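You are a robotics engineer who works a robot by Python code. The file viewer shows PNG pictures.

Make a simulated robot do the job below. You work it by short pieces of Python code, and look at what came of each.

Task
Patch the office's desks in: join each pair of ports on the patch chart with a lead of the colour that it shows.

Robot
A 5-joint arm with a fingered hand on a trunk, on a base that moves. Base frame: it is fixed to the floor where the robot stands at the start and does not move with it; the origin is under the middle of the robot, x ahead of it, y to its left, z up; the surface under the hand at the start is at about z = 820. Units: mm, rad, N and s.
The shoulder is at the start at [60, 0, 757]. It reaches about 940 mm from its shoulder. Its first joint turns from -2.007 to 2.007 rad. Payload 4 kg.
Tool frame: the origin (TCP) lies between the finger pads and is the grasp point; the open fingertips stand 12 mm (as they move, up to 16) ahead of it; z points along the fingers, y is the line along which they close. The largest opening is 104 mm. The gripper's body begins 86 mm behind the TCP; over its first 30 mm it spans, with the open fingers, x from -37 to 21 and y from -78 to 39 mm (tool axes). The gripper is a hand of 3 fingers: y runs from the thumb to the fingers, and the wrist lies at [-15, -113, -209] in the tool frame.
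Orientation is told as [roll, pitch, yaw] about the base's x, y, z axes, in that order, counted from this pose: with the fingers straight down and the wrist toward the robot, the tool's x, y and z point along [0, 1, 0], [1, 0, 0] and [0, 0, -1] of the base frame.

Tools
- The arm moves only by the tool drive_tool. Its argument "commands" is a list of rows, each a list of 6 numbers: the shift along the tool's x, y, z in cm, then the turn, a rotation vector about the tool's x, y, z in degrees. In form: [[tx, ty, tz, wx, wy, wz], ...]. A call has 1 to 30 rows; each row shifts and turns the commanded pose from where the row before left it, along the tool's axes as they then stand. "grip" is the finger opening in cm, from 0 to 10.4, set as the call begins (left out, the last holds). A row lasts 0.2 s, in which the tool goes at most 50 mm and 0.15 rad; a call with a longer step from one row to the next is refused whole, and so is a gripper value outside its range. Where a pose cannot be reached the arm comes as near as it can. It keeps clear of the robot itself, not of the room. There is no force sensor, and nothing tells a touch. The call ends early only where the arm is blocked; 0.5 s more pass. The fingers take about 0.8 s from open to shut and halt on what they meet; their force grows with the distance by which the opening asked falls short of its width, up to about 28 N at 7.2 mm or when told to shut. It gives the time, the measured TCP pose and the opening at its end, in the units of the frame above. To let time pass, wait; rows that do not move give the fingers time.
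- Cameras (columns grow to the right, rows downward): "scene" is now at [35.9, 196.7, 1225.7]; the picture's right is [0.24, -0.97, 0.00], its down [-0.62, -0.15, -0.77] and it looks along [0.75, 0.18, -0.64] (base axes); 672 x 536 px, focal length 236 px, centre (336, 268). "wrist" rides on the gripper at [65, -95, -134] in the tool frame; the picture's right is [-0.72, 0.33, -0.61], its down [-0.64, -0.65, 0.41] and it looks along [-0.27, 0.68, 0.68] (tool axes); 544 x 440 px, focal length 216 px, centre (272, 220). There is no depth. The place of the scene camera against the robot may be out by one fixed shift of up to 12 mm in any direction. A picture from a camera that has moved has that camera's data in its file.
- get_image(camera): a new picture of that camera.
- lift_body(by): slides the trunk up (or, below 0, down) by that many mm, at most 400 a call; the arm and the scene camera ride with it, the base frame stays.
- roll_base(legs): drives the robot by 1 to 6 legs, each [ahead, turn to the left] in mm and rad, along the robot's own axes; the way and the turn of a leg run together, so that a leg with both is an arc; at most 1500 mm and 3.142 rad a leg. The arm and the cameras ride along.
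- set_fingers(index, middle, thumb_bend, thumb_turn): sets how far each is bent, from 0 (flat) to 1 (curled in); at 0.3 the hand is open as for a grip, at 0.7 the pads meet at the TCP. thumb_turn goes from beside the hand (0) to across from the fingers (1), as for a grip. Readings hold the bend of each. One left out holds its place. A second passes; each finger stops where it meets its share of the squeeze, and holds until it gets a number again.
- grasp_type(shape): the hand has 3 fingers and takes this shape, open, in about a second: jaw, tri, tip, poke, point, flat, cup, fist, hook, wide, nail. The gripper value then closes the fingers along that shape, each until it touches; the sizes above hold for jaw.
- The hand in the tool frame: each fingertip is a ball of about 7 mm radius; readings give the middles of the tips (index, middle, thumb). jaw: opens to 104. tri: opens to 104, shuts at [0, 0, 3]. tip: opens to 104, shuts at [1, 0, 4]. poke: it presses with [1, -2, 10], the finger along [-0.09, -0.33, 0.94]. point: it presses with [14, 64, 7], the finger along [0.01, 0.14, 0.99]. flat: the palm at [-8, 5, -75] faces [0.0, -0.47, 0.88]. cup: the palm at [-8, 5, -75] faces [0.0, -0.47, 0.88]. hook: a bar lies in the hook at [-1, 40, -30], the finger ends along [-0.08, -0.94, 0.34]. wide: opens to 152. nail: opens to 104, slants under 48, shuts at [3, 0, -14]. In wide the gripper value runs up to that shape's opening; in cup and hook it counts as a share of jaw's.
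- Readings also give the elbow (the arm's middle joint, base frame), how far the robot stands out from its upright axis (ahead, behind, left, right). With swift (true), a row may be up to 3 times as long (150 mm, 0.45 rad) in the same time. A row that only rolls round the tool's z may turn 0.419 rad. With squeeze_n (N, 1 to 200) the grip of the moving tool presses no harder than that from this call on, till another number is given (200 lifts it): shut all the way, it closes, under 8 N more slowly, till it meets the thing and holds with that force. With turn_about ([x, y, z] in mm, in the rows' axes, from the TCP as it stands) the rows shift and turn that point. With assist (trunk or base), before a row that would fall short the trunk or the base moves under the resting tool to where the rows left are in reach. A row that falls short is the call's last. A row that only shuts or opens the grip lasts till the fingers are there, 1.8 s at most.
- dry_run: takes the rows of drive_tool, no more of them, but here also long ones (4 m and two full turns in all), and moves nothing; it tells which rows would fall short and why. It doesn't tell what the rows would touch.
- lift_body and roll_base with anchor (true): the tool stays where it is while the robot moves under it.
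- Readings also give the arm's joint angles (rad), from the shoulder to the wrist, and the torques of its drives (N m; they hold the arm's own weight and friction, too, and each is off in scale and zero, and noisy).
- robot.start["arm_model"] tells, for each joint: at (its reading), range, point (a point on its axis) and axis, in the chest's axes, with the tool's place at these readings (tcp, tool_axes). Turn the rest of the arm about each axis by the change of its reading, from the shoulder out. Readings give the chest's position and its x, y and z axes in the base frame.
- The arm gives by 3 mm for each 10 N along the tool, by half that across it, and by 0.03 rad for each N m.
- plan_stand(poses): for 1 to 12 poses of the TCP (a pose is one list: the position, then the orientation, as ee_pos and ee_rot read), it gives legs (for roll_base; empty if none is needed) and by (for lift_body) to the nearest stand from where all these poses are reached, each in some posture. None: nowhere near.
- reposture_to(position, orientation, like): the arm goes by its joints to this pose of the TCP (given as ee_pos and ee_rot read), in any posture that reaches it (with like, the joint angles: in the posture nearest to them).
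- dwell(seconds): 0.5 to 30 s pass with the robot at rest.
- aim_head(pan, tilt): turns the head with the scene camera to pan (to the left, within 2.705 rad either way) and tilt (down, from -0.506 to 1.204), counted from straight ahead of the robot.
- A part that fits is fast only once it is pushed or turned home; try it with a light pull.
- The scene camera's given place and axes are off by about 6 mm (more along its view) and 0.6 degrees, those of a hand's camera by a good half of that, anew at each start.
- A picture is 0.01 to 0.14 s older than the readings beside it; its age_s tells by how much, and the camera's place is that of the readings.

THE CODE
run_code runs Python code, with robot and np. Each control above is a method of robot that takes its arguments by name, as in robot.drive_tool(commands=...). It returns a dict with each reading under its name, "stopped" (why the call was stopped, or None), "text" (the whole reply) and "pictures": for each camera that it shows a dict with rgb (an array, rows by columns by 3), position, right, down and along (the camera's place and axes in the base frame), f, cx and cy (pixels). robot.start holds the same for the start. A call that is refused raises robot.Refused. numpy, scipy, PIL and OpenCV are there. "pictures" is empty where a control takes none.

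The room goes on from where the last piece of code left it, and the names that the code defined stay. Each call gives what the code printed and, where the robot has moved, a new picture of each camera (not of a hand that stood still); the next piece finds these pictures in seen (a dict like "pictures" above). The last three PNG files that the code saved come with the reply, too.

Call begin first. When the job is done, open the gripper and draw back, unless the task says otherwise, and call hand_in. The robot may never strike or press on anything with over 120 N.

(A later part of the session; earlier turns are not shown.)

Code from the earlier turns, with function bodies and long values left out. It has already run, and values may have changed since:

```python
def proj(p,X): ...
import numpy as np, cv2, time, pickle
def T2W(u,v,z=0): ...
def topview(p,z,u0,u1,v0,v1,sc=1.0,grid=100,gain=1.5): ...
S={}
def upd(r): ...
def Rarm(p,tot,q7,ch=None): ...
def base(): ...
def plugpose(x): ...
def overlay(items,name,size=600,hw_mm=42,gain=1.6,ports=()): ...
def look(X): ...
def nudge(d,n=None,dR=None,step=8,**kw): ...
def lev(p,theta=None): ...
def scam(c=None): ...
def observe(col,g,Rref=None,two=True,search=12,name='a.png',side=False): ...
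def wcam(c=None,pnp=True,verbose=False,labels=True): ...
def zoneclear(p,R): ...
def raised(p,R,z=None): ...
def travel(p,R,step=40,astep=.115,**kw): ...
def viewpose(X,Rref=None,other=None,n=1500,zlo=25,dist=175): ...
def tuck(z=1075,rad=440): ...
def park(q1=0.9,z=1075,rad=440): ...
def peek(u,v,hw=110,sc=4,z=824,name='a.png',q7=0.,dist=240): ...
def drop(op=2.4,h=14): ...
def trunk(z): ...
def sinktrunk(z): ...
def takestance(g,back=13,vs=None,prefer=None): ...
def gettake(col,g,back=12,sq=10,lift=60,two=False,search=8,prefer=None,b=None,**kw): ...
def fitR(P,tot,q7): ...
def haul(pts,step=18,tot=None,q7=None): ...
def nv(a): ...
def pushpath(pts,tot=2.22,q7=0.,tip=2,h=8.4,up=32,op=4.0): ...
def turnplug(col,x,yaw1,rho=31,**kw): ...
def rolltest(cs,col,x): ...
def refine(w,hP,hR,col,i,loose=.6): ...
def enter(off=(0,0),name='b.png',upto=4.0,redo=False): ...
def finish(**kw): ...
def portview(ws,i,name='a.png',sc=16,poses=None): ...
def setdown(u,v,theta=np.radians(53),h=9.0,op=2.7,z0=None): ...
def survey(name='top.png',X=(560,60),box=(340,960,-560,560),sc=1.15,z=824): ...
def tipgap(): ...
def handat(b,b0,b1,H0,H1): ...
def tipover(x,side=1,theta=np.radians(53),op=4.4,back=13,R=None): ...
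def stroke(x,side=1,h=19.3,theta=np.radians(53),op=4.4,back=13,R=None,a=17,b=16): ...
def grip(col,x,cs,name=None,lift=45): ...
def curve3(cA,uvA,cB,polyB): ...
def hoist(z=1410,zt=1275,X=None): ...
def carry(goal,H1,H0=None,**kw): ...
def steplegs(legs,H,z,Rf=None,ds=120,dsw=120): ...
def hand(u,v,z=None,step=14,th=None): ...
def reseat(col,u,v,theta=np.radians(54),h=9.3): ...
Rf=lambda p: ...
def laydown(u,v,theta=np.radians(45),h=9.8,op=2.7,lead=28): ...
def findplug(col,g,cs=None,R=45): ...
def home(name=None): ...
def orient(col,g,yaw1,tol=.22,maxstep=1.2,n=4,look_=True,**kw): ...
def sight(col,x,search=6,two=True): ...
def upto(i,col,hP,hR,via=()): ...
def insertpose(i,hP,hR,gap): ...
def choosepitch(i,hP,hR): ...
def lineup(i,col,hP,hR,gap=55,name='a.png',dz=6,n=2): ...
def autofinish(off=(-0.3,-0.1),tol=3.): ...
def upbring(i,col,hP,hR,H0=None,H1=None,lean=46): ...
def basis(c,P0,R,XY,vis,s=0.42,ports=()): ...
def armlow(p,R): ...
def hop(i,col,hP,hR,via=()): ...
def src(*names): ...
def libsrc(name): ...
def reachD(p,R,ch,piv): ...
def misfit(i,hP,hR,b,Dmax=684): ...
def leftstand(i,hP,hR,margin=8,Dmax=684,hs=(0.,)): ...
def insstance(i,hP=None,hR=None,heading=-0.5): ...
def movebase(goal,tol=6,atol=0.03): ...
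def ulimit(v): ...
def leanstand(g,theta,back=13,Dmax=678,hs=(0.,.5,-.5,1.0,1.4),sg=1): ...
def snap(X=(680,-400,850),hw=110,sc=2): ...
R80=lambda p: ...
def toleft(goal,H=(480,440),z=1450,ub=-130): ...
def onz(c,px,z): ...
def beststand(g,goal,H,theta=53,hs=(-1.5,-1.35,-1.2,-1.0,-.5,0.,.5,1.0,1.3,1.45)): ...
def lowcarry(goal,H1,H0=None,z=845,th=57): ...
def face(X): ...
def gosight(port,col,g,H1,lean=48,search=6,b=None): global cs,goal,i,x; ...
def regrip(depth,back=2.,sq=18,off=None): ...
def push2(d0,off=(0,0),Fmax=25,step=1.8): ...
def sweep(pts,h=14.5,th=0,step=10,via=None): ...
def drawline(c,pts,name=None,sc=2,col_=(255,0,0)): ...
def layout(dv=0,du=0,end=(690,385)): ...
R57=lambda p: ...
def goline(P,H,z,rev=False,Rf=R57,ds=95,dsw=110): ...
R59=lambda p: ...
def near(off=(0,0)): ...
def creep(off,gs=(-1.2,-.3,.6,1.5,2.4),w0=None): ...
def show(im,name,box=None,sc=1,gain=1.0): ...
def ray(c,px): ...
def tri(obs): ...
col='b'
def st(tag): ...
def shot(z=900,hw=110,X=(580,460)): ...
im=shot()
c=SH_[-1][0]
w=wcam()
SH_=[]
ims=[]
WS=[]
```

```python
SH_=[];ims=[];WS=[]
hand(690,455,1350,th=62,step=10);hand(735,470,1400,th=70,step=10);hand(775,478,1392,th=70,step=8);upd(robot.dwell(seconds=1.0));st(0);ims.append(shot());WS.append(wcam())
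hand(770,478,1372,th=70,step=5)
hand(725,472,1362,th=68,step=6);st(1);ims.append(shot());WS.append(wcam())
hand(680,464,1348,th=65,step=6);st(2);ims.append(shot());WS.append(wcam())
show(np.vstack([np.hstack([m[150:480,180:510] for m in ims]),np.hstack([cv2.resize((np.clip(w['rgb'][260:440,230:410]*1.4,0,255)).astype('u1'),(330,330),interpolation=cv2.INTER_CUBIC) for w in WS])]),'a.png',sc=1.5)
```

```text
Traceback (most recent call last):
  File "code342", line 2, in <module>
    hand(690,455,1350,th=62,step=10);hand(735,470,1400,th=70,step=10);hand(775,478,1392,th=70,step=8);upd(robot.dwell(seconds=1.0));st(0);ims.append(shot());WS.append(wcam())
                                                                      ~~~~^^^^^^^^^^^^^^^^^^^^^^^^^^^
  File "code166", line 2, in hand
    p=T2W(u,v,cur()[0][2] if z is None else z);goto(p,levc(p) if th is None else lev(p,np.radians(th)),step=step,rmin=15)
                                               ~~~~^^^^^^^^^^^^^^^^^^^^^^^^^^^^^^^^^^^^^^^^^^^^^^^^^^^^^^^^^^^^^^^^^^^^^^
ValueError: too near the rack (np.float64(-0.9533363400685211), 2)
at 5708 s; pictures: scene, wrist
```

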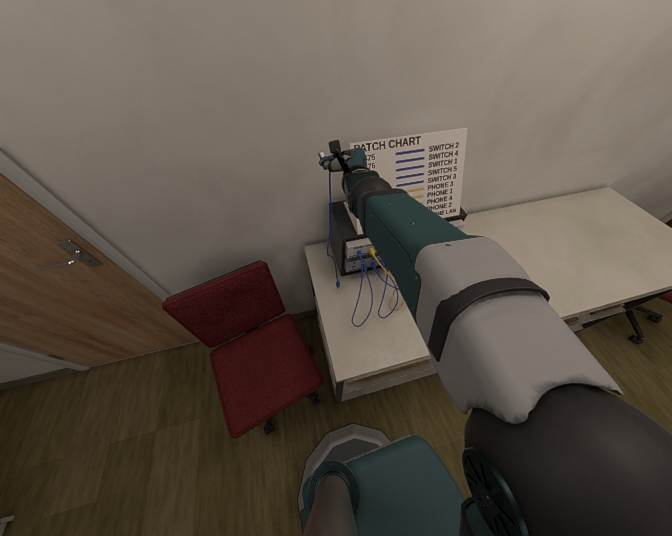

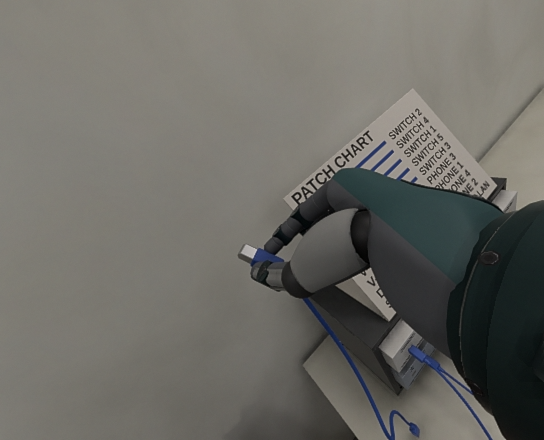

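```python
SH_=[];ims=[];WS=[]
hand(738,474,1371,th=70,step=5);st(0);ims.append(shot());WS.append(wcam())
hand(695,470,1361,th=68,step=6);st(1);ims.append(shot());WS.append(wcam())
hand(650,462,1346,th=65,step=6);st(2);ims.append(shot());WS.append(wcam())
def duo(ims,WS,box=(260,440,290,470)):
    show(np.vstack([np.hstack([m[150:480,180:510] for m in ims]),np.hstack([cv2.resize((np.clip(w['rgb'][box[0]:box[1],box[2]:box[3]]*1.4,0,255)).astype('u1'),(330,330),interpolation=cv2.INTER_CUBIC) for w in WS])]),'a.png',sc=1.5)
duo(ims,WS)
```

```text
0 [ 738.  473. 1371.] gap 26.1 t 5712
1 [ 695.  471. 1360.] gap 25.8 t 5714
2 [ 650.  463. 1347.] gap 25.8 t 5716
at 5716 s; pictures: scene, wrist, a.png
```

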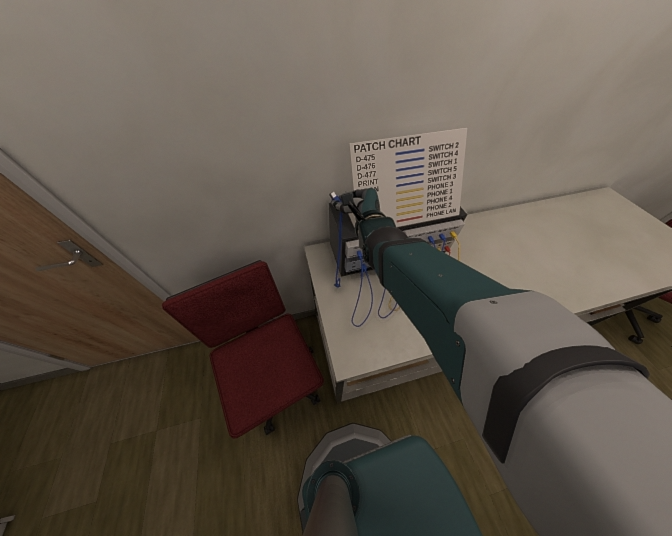

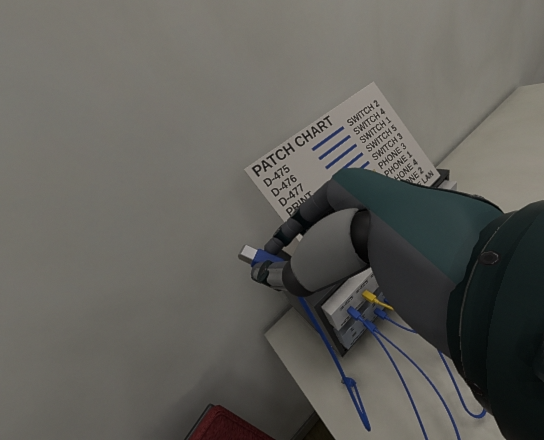

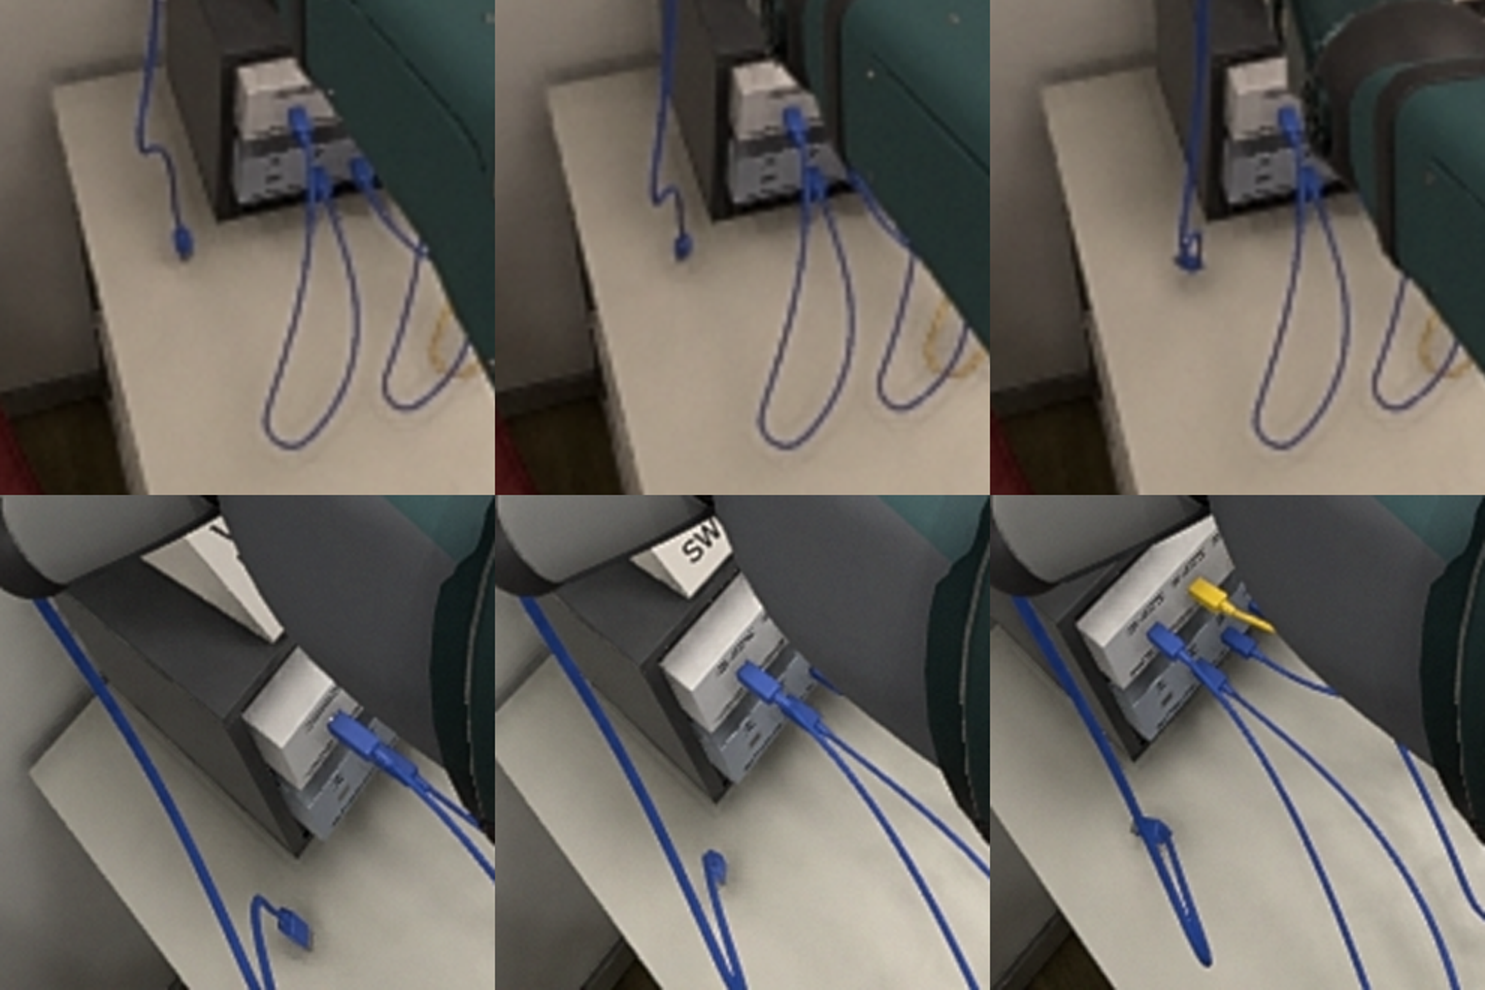

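```python
SH_=[];ims=[];WS=[]
hand(605,458,1318,th=58,step=7);st(1);ims.append(shot());WS.append(wcam())
hand(570,458,1270,th=52,step=8);st(2);ims.append(shot());WS.append(wcam())
trunk(1200);hand(548,462,1195,th=48,step=8);st(3);ims.append(shot());WS.append(wcam())
duo(ims,WS,box=(260,440,200,380))
```

```text
1 [ 604.  457. 1316.] gap 25.8 t 5719
2 [ 570.  458. 1271.] gap 25.8 t 5721
3 [ 547.  461. 1194.] gap 25.8 t 5724
at 5724 s; pictures: scene, wrist, a.png
```

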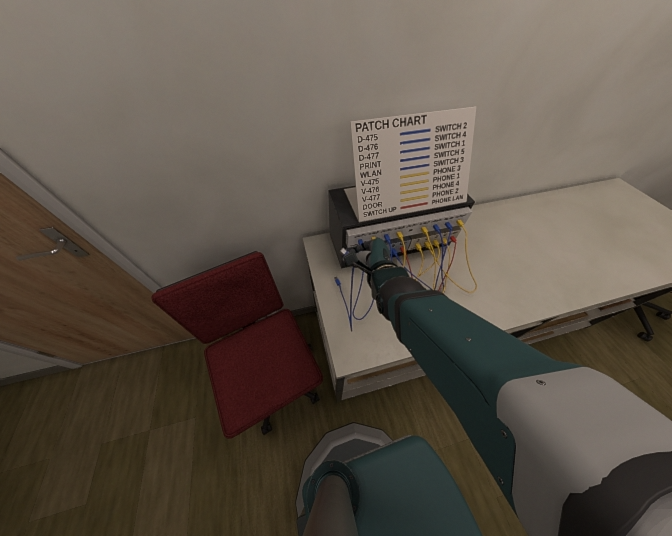

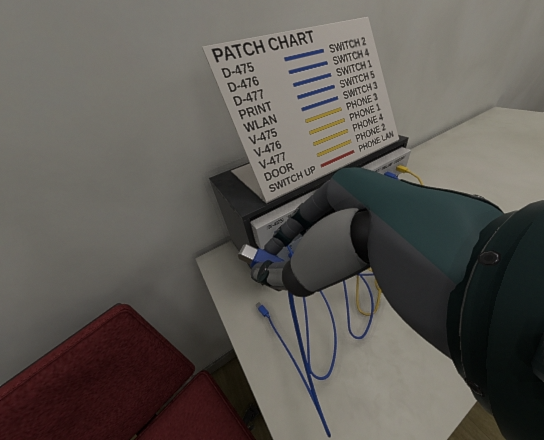

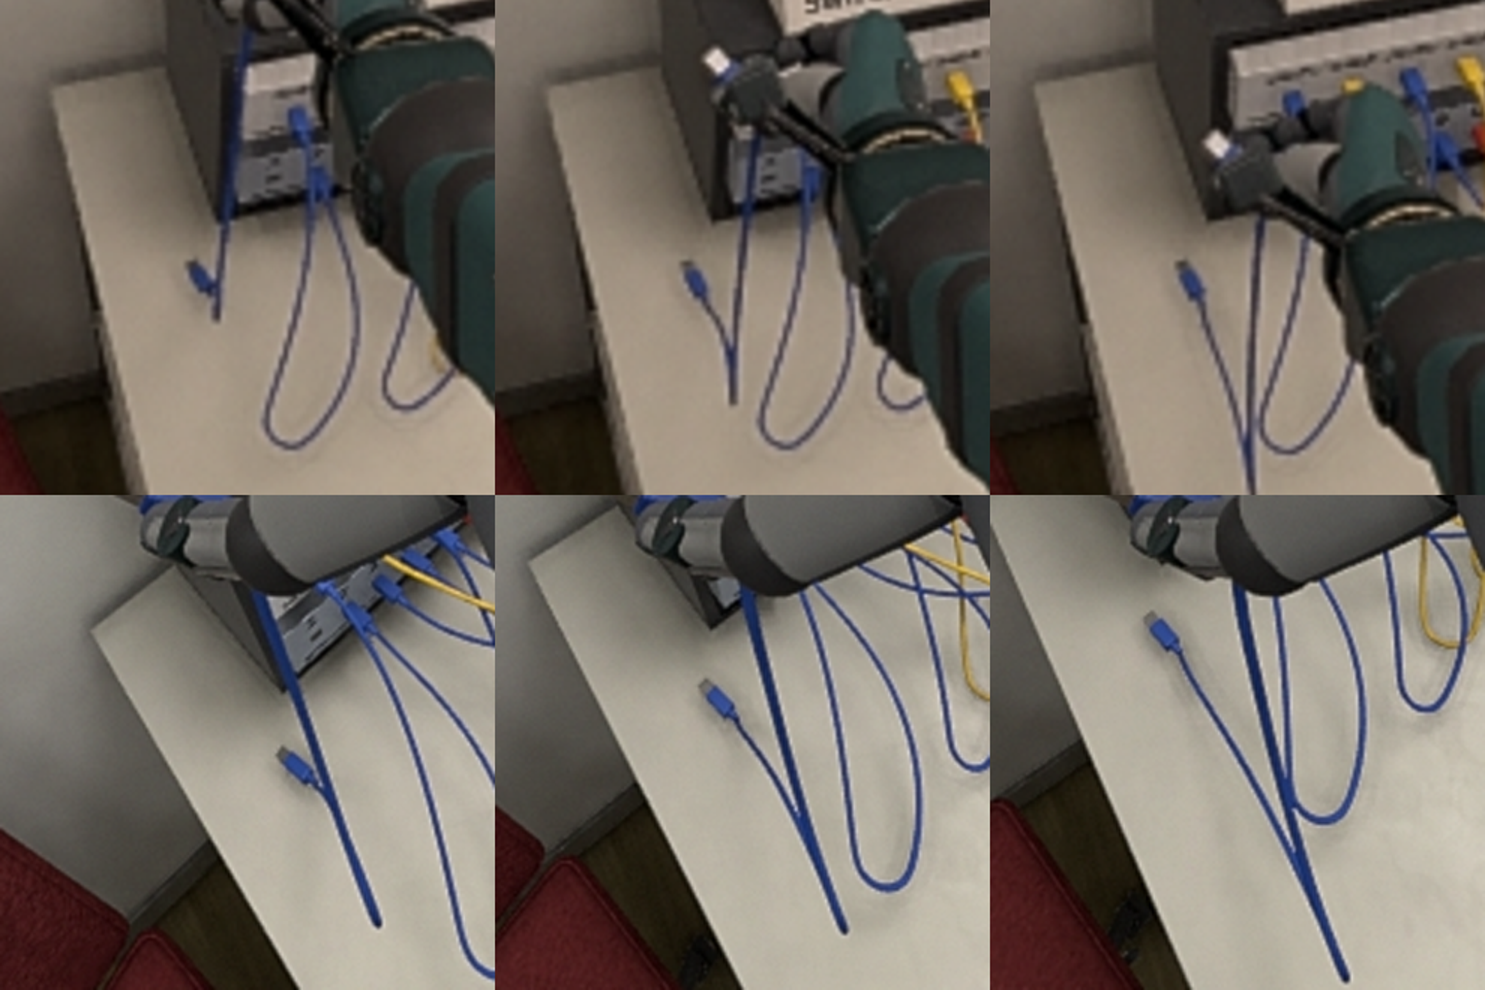

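```python
c=SH_[-1][0];w=WS[-1];print(tri([(c,(337,283)),(w,(264,311))]),tri([(c,(351,330)),(w,(329,436))]))
SH_=[];ims=[];WS=[]
trunk(1130);hand(550,480,1100,th=44,step=8);st(1);ims.append(shot());WS.append(wcam())
trunk(1070);hand(585,500,1020,th=42,step=8);st(2);ims.append(shot());WS.append(wcam())
duo(ims,WS,box=(240,440,190,390))
```

```text
(array([701.1  , 449.064, 830.985]), [array([0.3, 0.1]), array([-0.5, -0.1])]) (array([451.259, 475.138, 964.125]), [array([ 0.3, -0. ]), array([-0.7,  0.3])])
1 [ 550.  478. 1098.] gap 25.8 t 5726
2 [ 585.  500. 1018.] gap 25.9 t 5729
at 5729 s; pictures: scene, wrist, a.png
```

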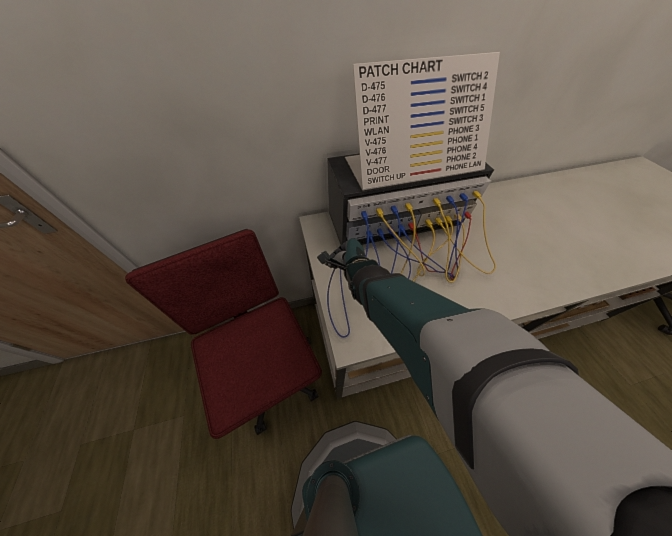

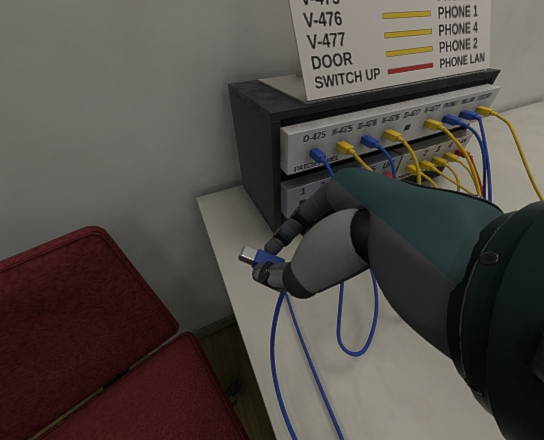

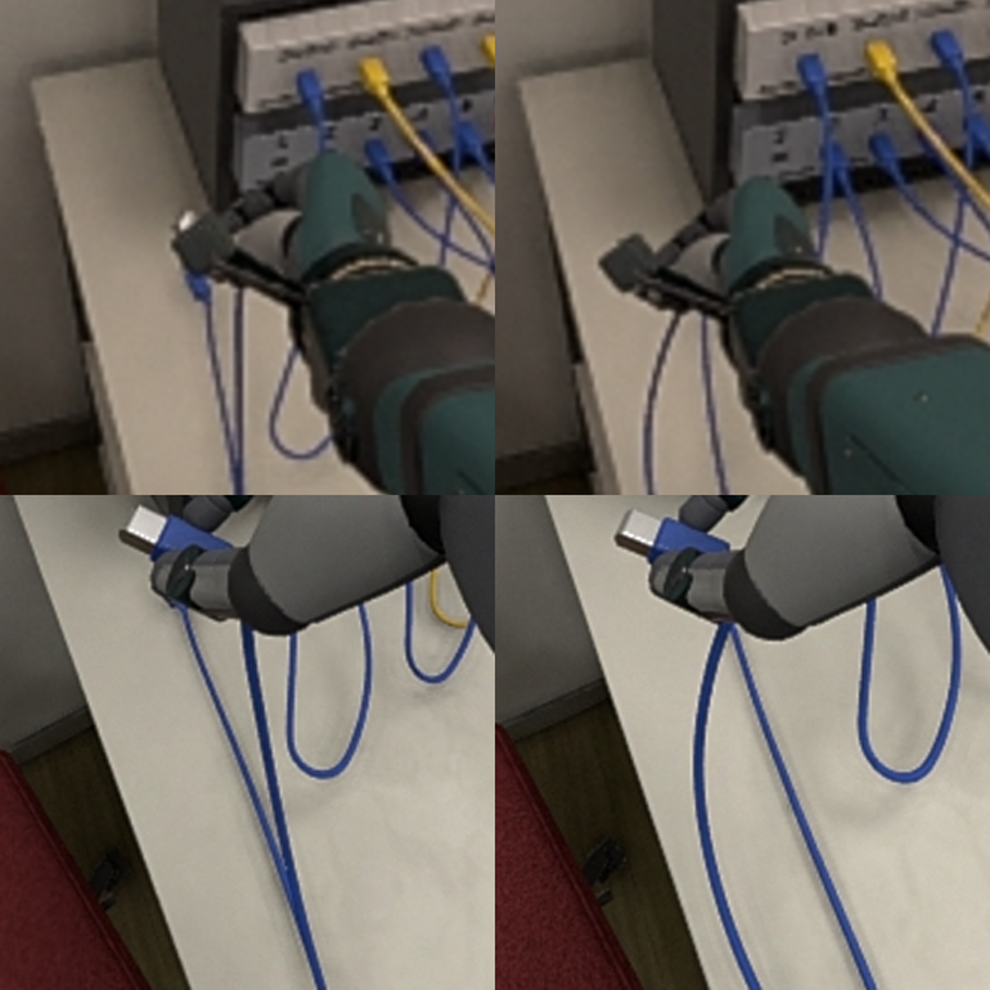

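```python
c=SH_[-1][0];w=WS[-1]
a=np.array(show(c,None,box=(290,220,400,360),sc=6,gain=1.3));b=np.array(show(w,None,box=(220,220,373,440),sc=840/220,gain=1.4))
show(np.hstack([a,b[:840]]),'a.png')
print(np.round(onz(c,(345,336),826)),np.round(onz(c,(328,300),900)),np.round(onz(c,(328,300),950)),np.round(onz(w,(273,350),900)),np.round(onz(w,(273,350),950)))
print(tipgap())
```

```text
[441. 498. 826.] [532. 525. 900.] [506. 530. 950.] [553. 517. 900.] [540. 521. 950.]
25.9
at 5729 s; pictures: a.png
```

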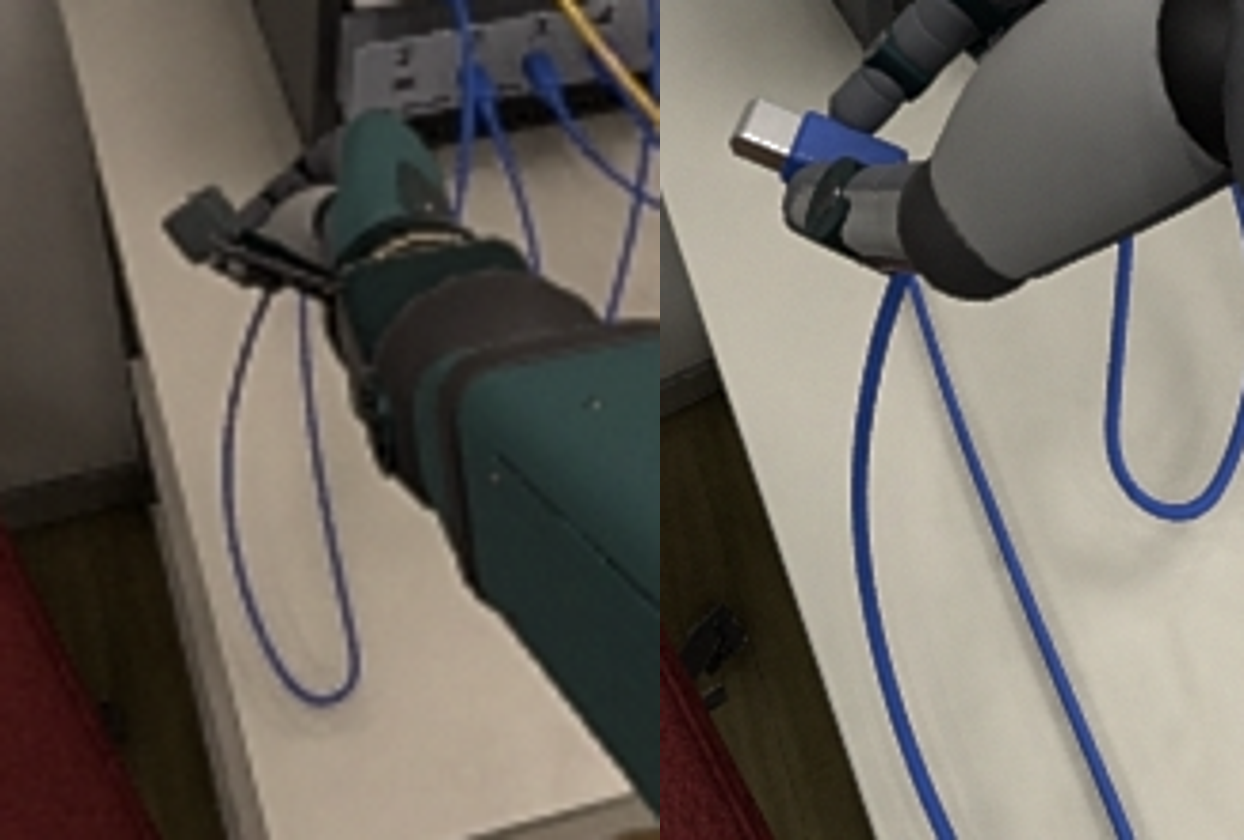

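```python
SH_=[];ims=[];WS=[]
hand(610,490,980,th=42,step=8)
steplegs([(-300,0)],(615,490),980,Rf=lambda p:lev(p,np.radians(42)),ds=60);st(base())
hand(635,492,960,th=42,step=8);trunk(1000);st(2);look(T2W(580,470,850));ims.append(shot());WS.append(wcam())
hand(655,495,865,th=40,step=8);st(3);ims.append(shot());WS.append(wcam())
duo(ims,WS,box=(200,440,190,430))
```

```text
[-54.104 840.034  -1.518] [614. 516. 978.] gap 25.6 t 5742
2 [635. 494. 892.] gap 25.8 t 5745
3 [655. 494. 865.] gap 26.0 t 5748
at 5748 s; pictures: scene, wrist, a.png
```

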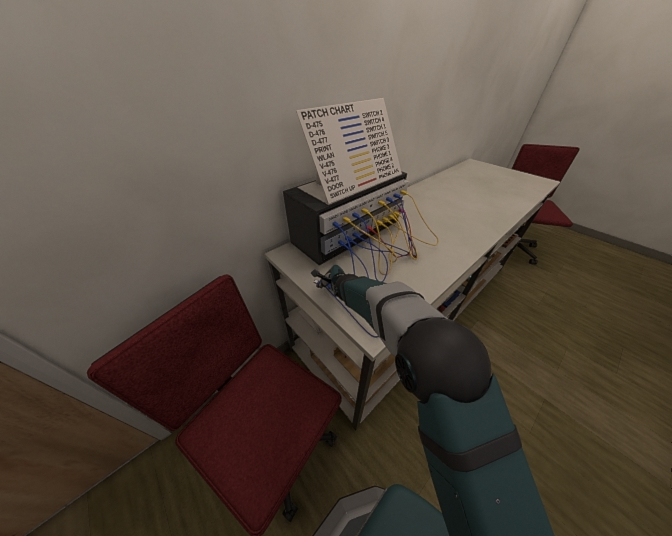

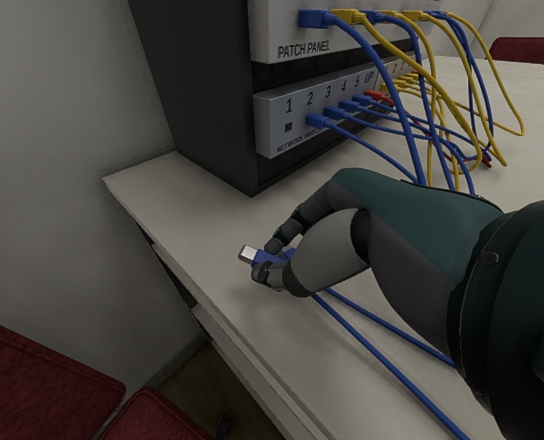

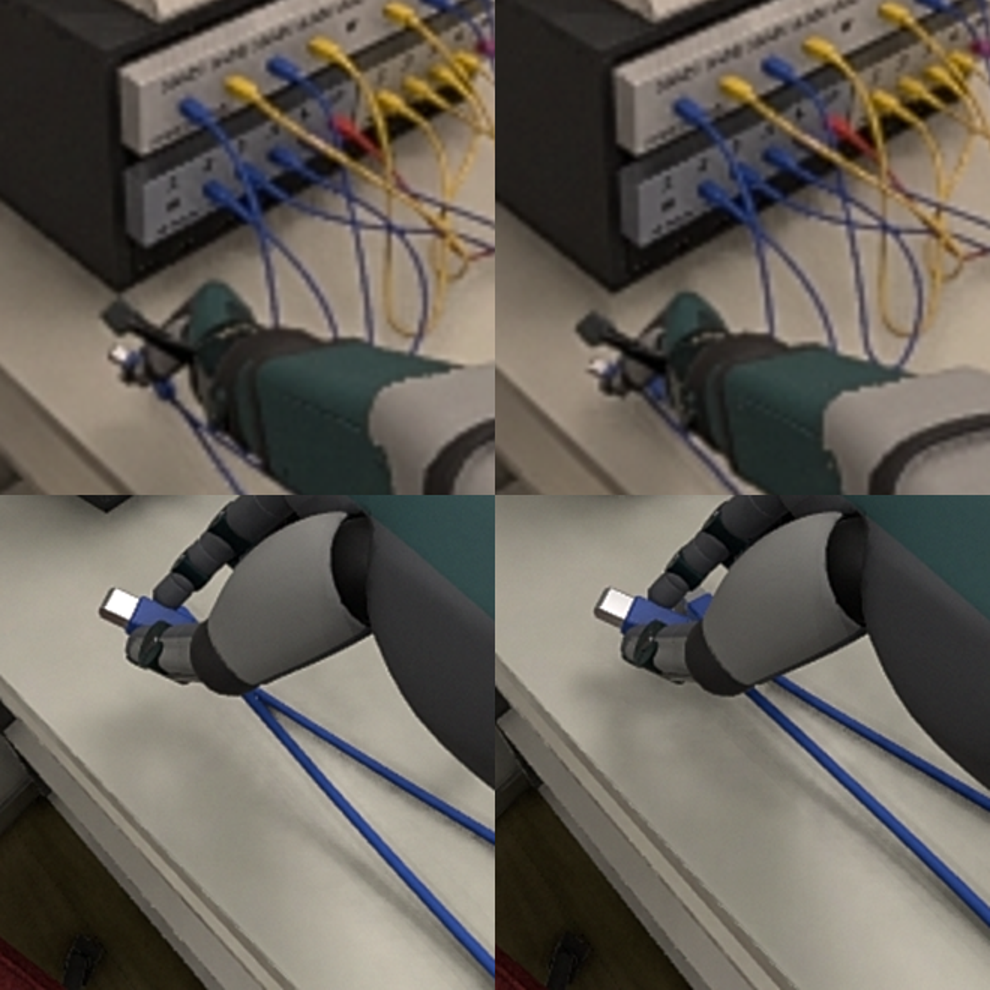

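```python
c=SH_[-1][0];w=WS[-1]
print('A',np.round(onz(w,(290,254),830)),'A leg',np.round(onz(w,(330,291),824)),np.round(onz(w,(452,367),824)),'apex',np.round(onz(c,(377,336),824)),'edge',np.round(onz(w,(200,300),820)))
show(c,'b.png',box=(290,240,420,370),sc=7,gain=1.3)
```

```text
A [662. 458. 830.] A leg [609. 462. 824.] [511. 453. 824.] apex [398. 486. 824.] edge [694. 550. 820.]
at 5748 s; pictures: b.png
```

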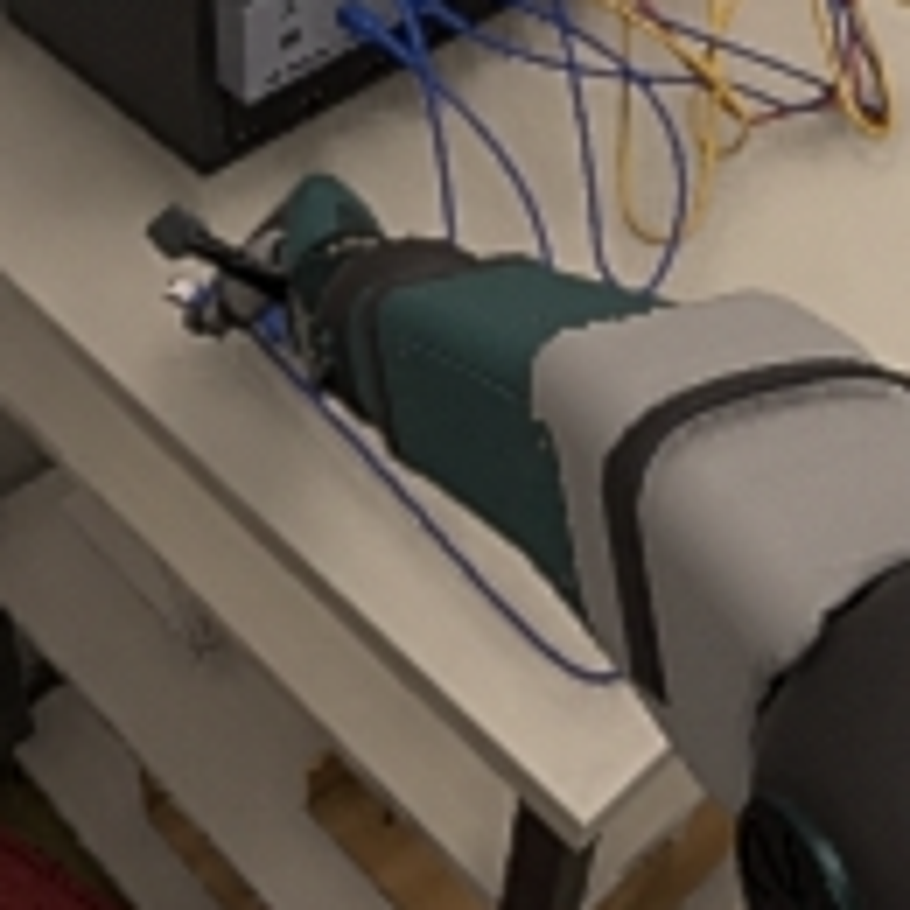

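```python
hand(670,503,862,th=34,step=8);trunk(980) if False else None
g=laydown(690,508,theta=np.radians(29),h=9.8,lead=12);print(g,np.degrees(g[2]))
nudge([0,0,70],step=15);trunk(975)
w=peek(600,480,hw=170,sc=3,name='a.png')
```

```text
[699.917 514.756   0.598] 34.2642216285398
at 5764 s; pictures: scene, wrist, a.png
```

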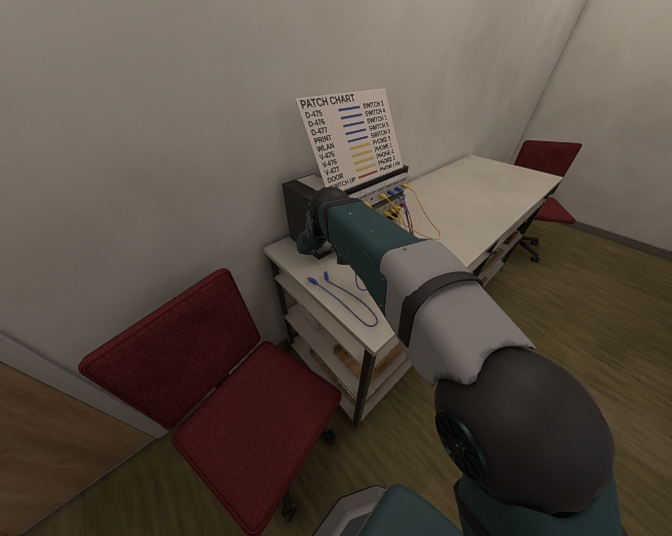

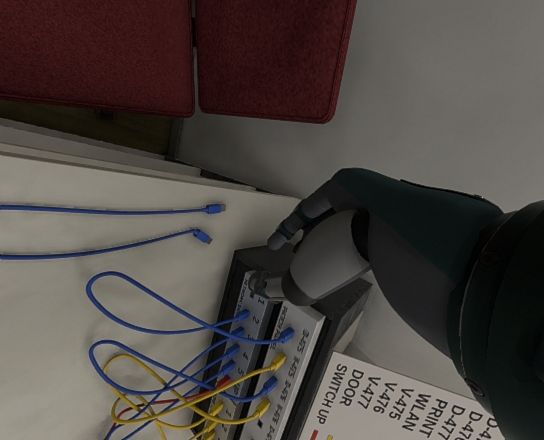

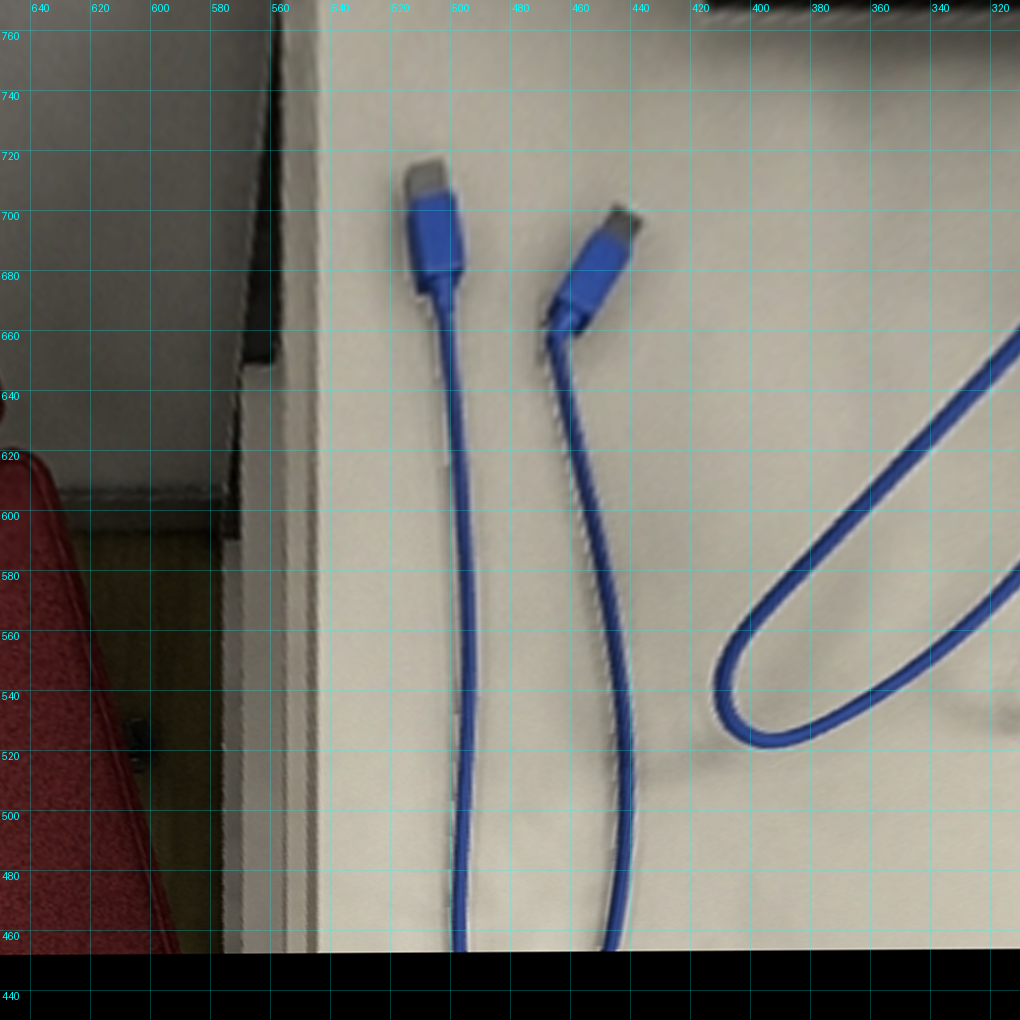

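```python
xB=np.array([705,507,np.radians(7),0,0,0.])
x,cs=observe(col,np.array([690,447,np.radians(-32)]),search=6);x=rolltest(cs,col,x);print(x[:2],np.degrees(x[2]),x[3],np.degrees(x[4:]))
overlay([(c,)+plugpose(x) for c in cs],'a.png',size=500,hw_mm=35)
show(np.hstack([np.array(show(c,None,box=tuple(np.r_[proj(c,plugpose(x)[0])-60,proj(c,plugpose(x)[0])+60].astype(int)),sc=5,gain=1.5)) for c in cs]),'b.png')
```

```text
plug [685.2 448.3] yaw -30.2 lift 0.1 pitch -0.0 roll 0.1 rms 0.14
[(np.float64(0.136), 0), (np.float64(0.146), 0), (np.float64(0.191), 110), (np.float64(0.191), -68)]
[685.218 448.286] -30.152899381371654 0.09554537381753221 [-0.025  0.056]
at 5770 s; pictures: scene, wrist, a.png, b.png
```

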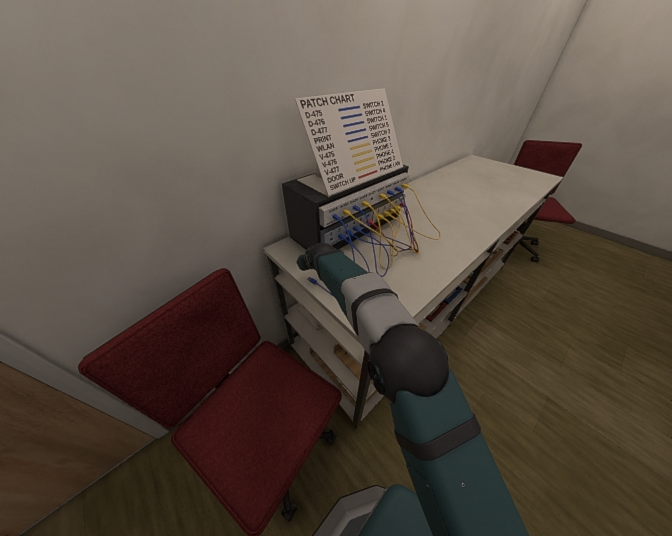

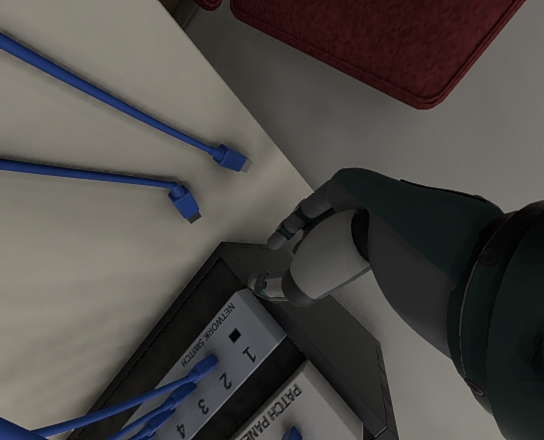

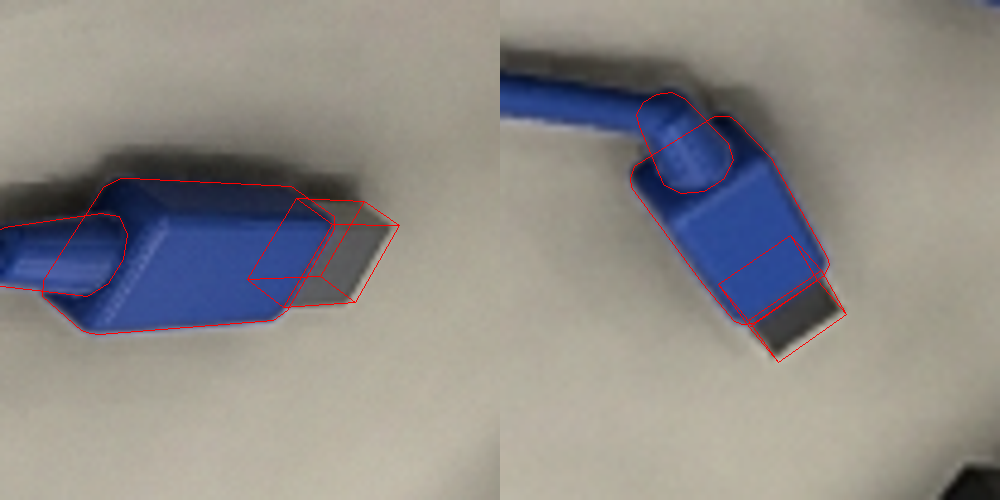

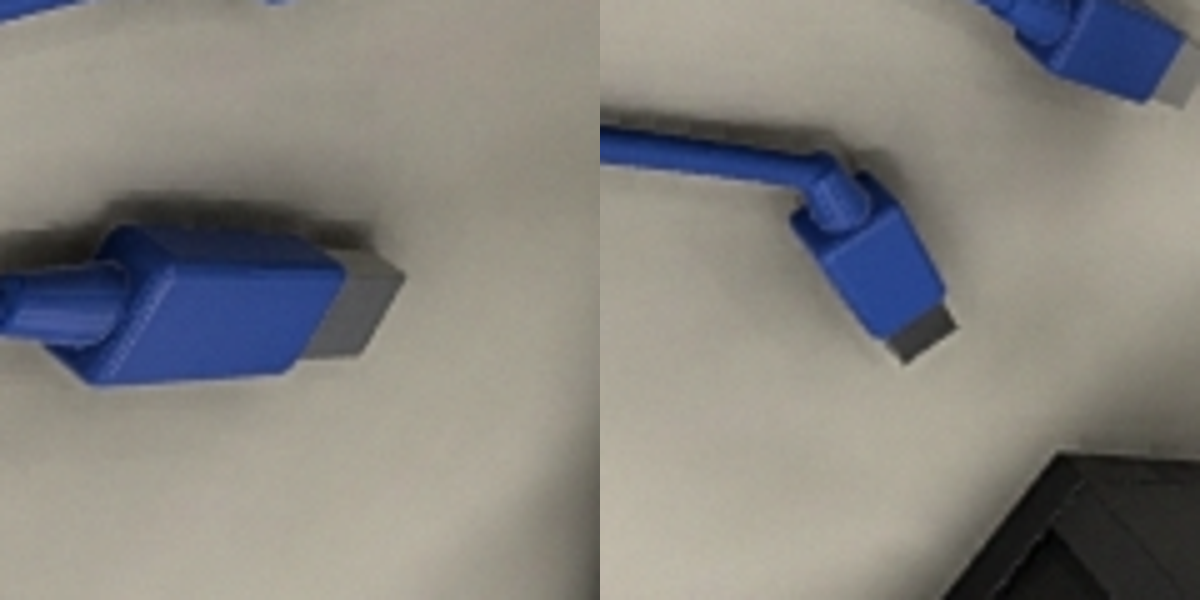

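```python
x=orient(col,x,np.radians(12),tol=.14,n=2,look_=False,op=3.2);print(x[:2],np.degrees(x[2]))
```

```text
tip at [670.403 432.84  829.088] wrist 0.33
found [691.533 482.959] 16.62997953239861 [np.float64(0.07)]
[691.533 482.959] 16.62997953239861
at 5784 s; pictures: scene, wrist, b.png, a.png
```

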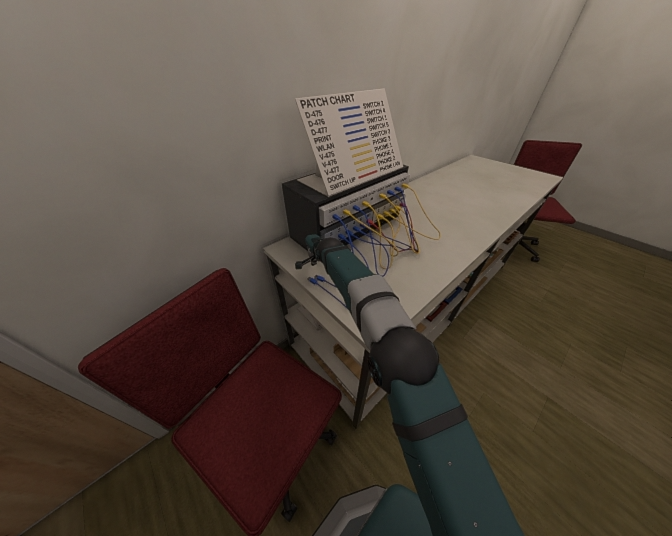

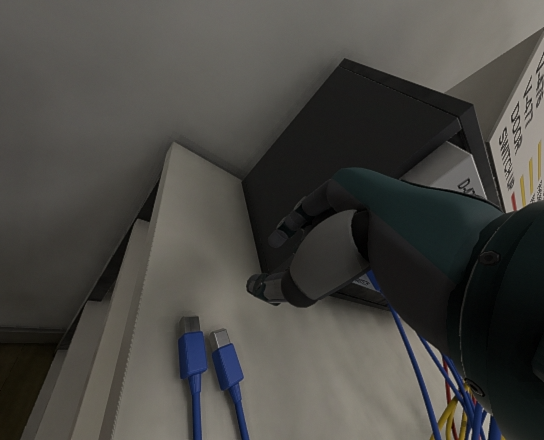

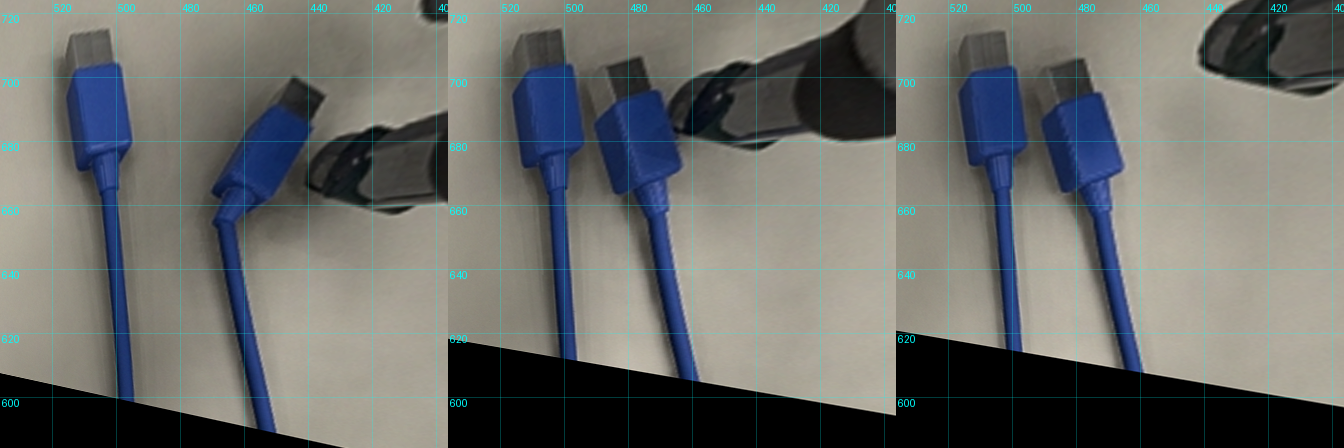

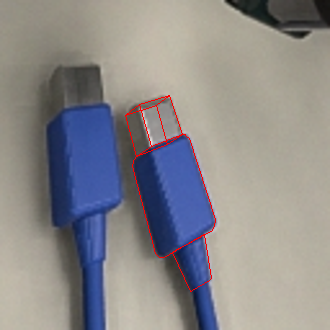

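```python
w,w2=pushpath([(640,484),(640,468),(638,446)],h=7.9,op=3.2)
X=T2W(675,470,826);vp=viewpose(X,Rarm(X+[0,0,40],2.3,0),dist=200);travel(*vp[:2]);w3=wcam()
show(np.hstack([np.array(topview(c,826,600,740,400,540,3.2,20,1.5)) for c in(w,w2,w3)]),'b.png')
```

```text
tip at [639.86  484.682 829.653] wrist 0.49
at 5795 s; pictures: scene, wrist, b.png
```

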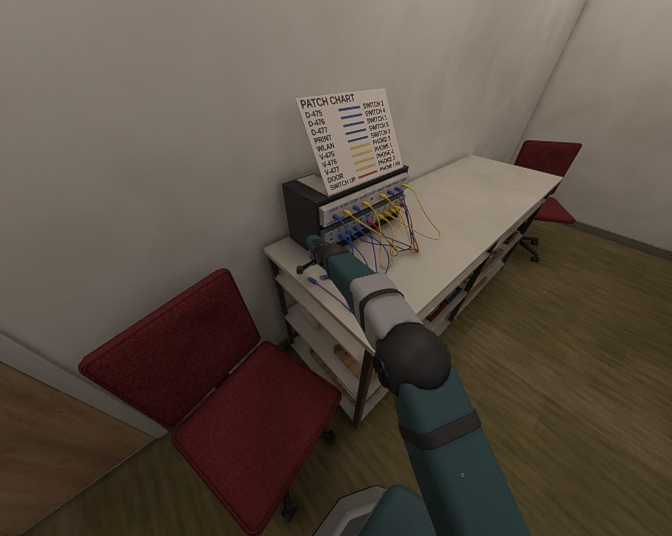

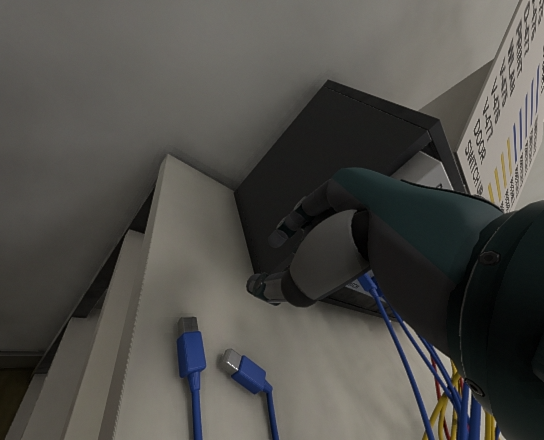

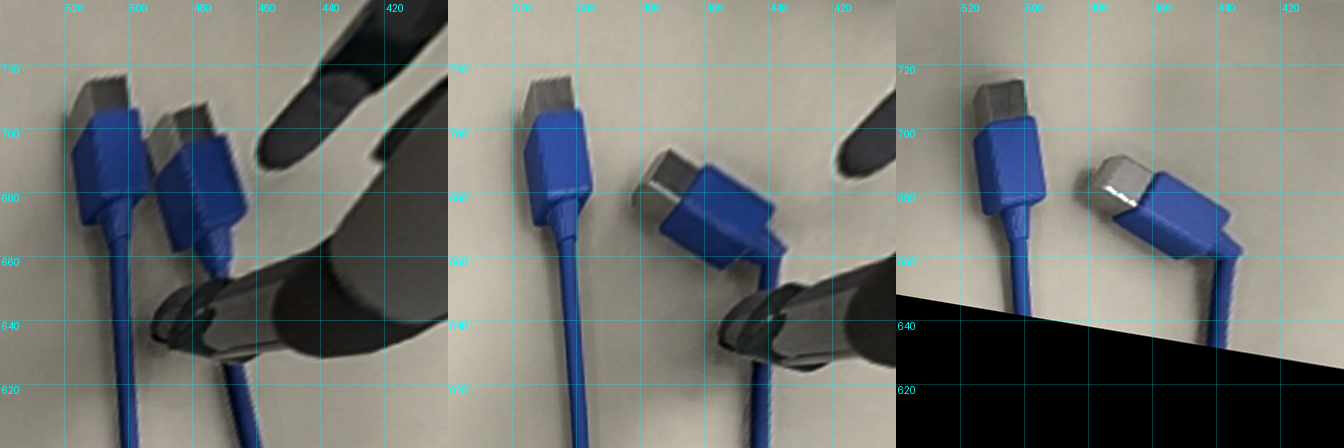

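```python
x=findplug(col,np.array([678,466,np.radians(60)]),[w3],R=15)
x=orient(col,x,np.radians(20),tol=.16,n=2,look_=False,op=3.2);print(x[:2],np.degrees(x[2]))
```

```text
found [679.036 465.559] 57.76292422127003 [np.float64(0.11)]
tip at [659.335 472.185 829.451] wrist 0.13
found [693.526 444.01 ] 10.032557488729392 [np.float64(0.08)]
Traceback (most recent call last):
  File "code353", line 2, in <module>
    x=orient(col,x,np.radians(20),tol=.16,n=2,look_=False,op=3.2);print(x[:2],np.degrees(x[2]))
  File "code179", line 10, in orient
    g1=turnplug(col,x,x[2]+np.clip(d*1.0+np.sign(d)*.15,-maxstep,maxstep),**kw);x=np.r_[g1[:2]-np.sign(d)*3*nv(g1[2]+np.pi/2),g1[2]-np.sign(d)*.15,0,0,0]
  File "code118", line 20, in turnplug
    w,w2=pushpath(pts,**kw);w3=wcam();X=T2W(*piv,826)
         ~~~~~~~~^^^^^^^^^^
  File "code118", line 8, in pushpath
    travel(*at(pts[0],ZT+up));w=wcam();t6=S['joint torques'][5];p,Rr=at(pts[0],ZT+h+6);nudge(p-w['tp'],step=8);w=wcam();t6=min(t6,S['joint torques'][5])
    ~~~~~~^^^^^^^^^^^^^^^^^^^
ValueError: no safe way
at 5803 s; pictures: scene, wrist, b.png, a.png
```

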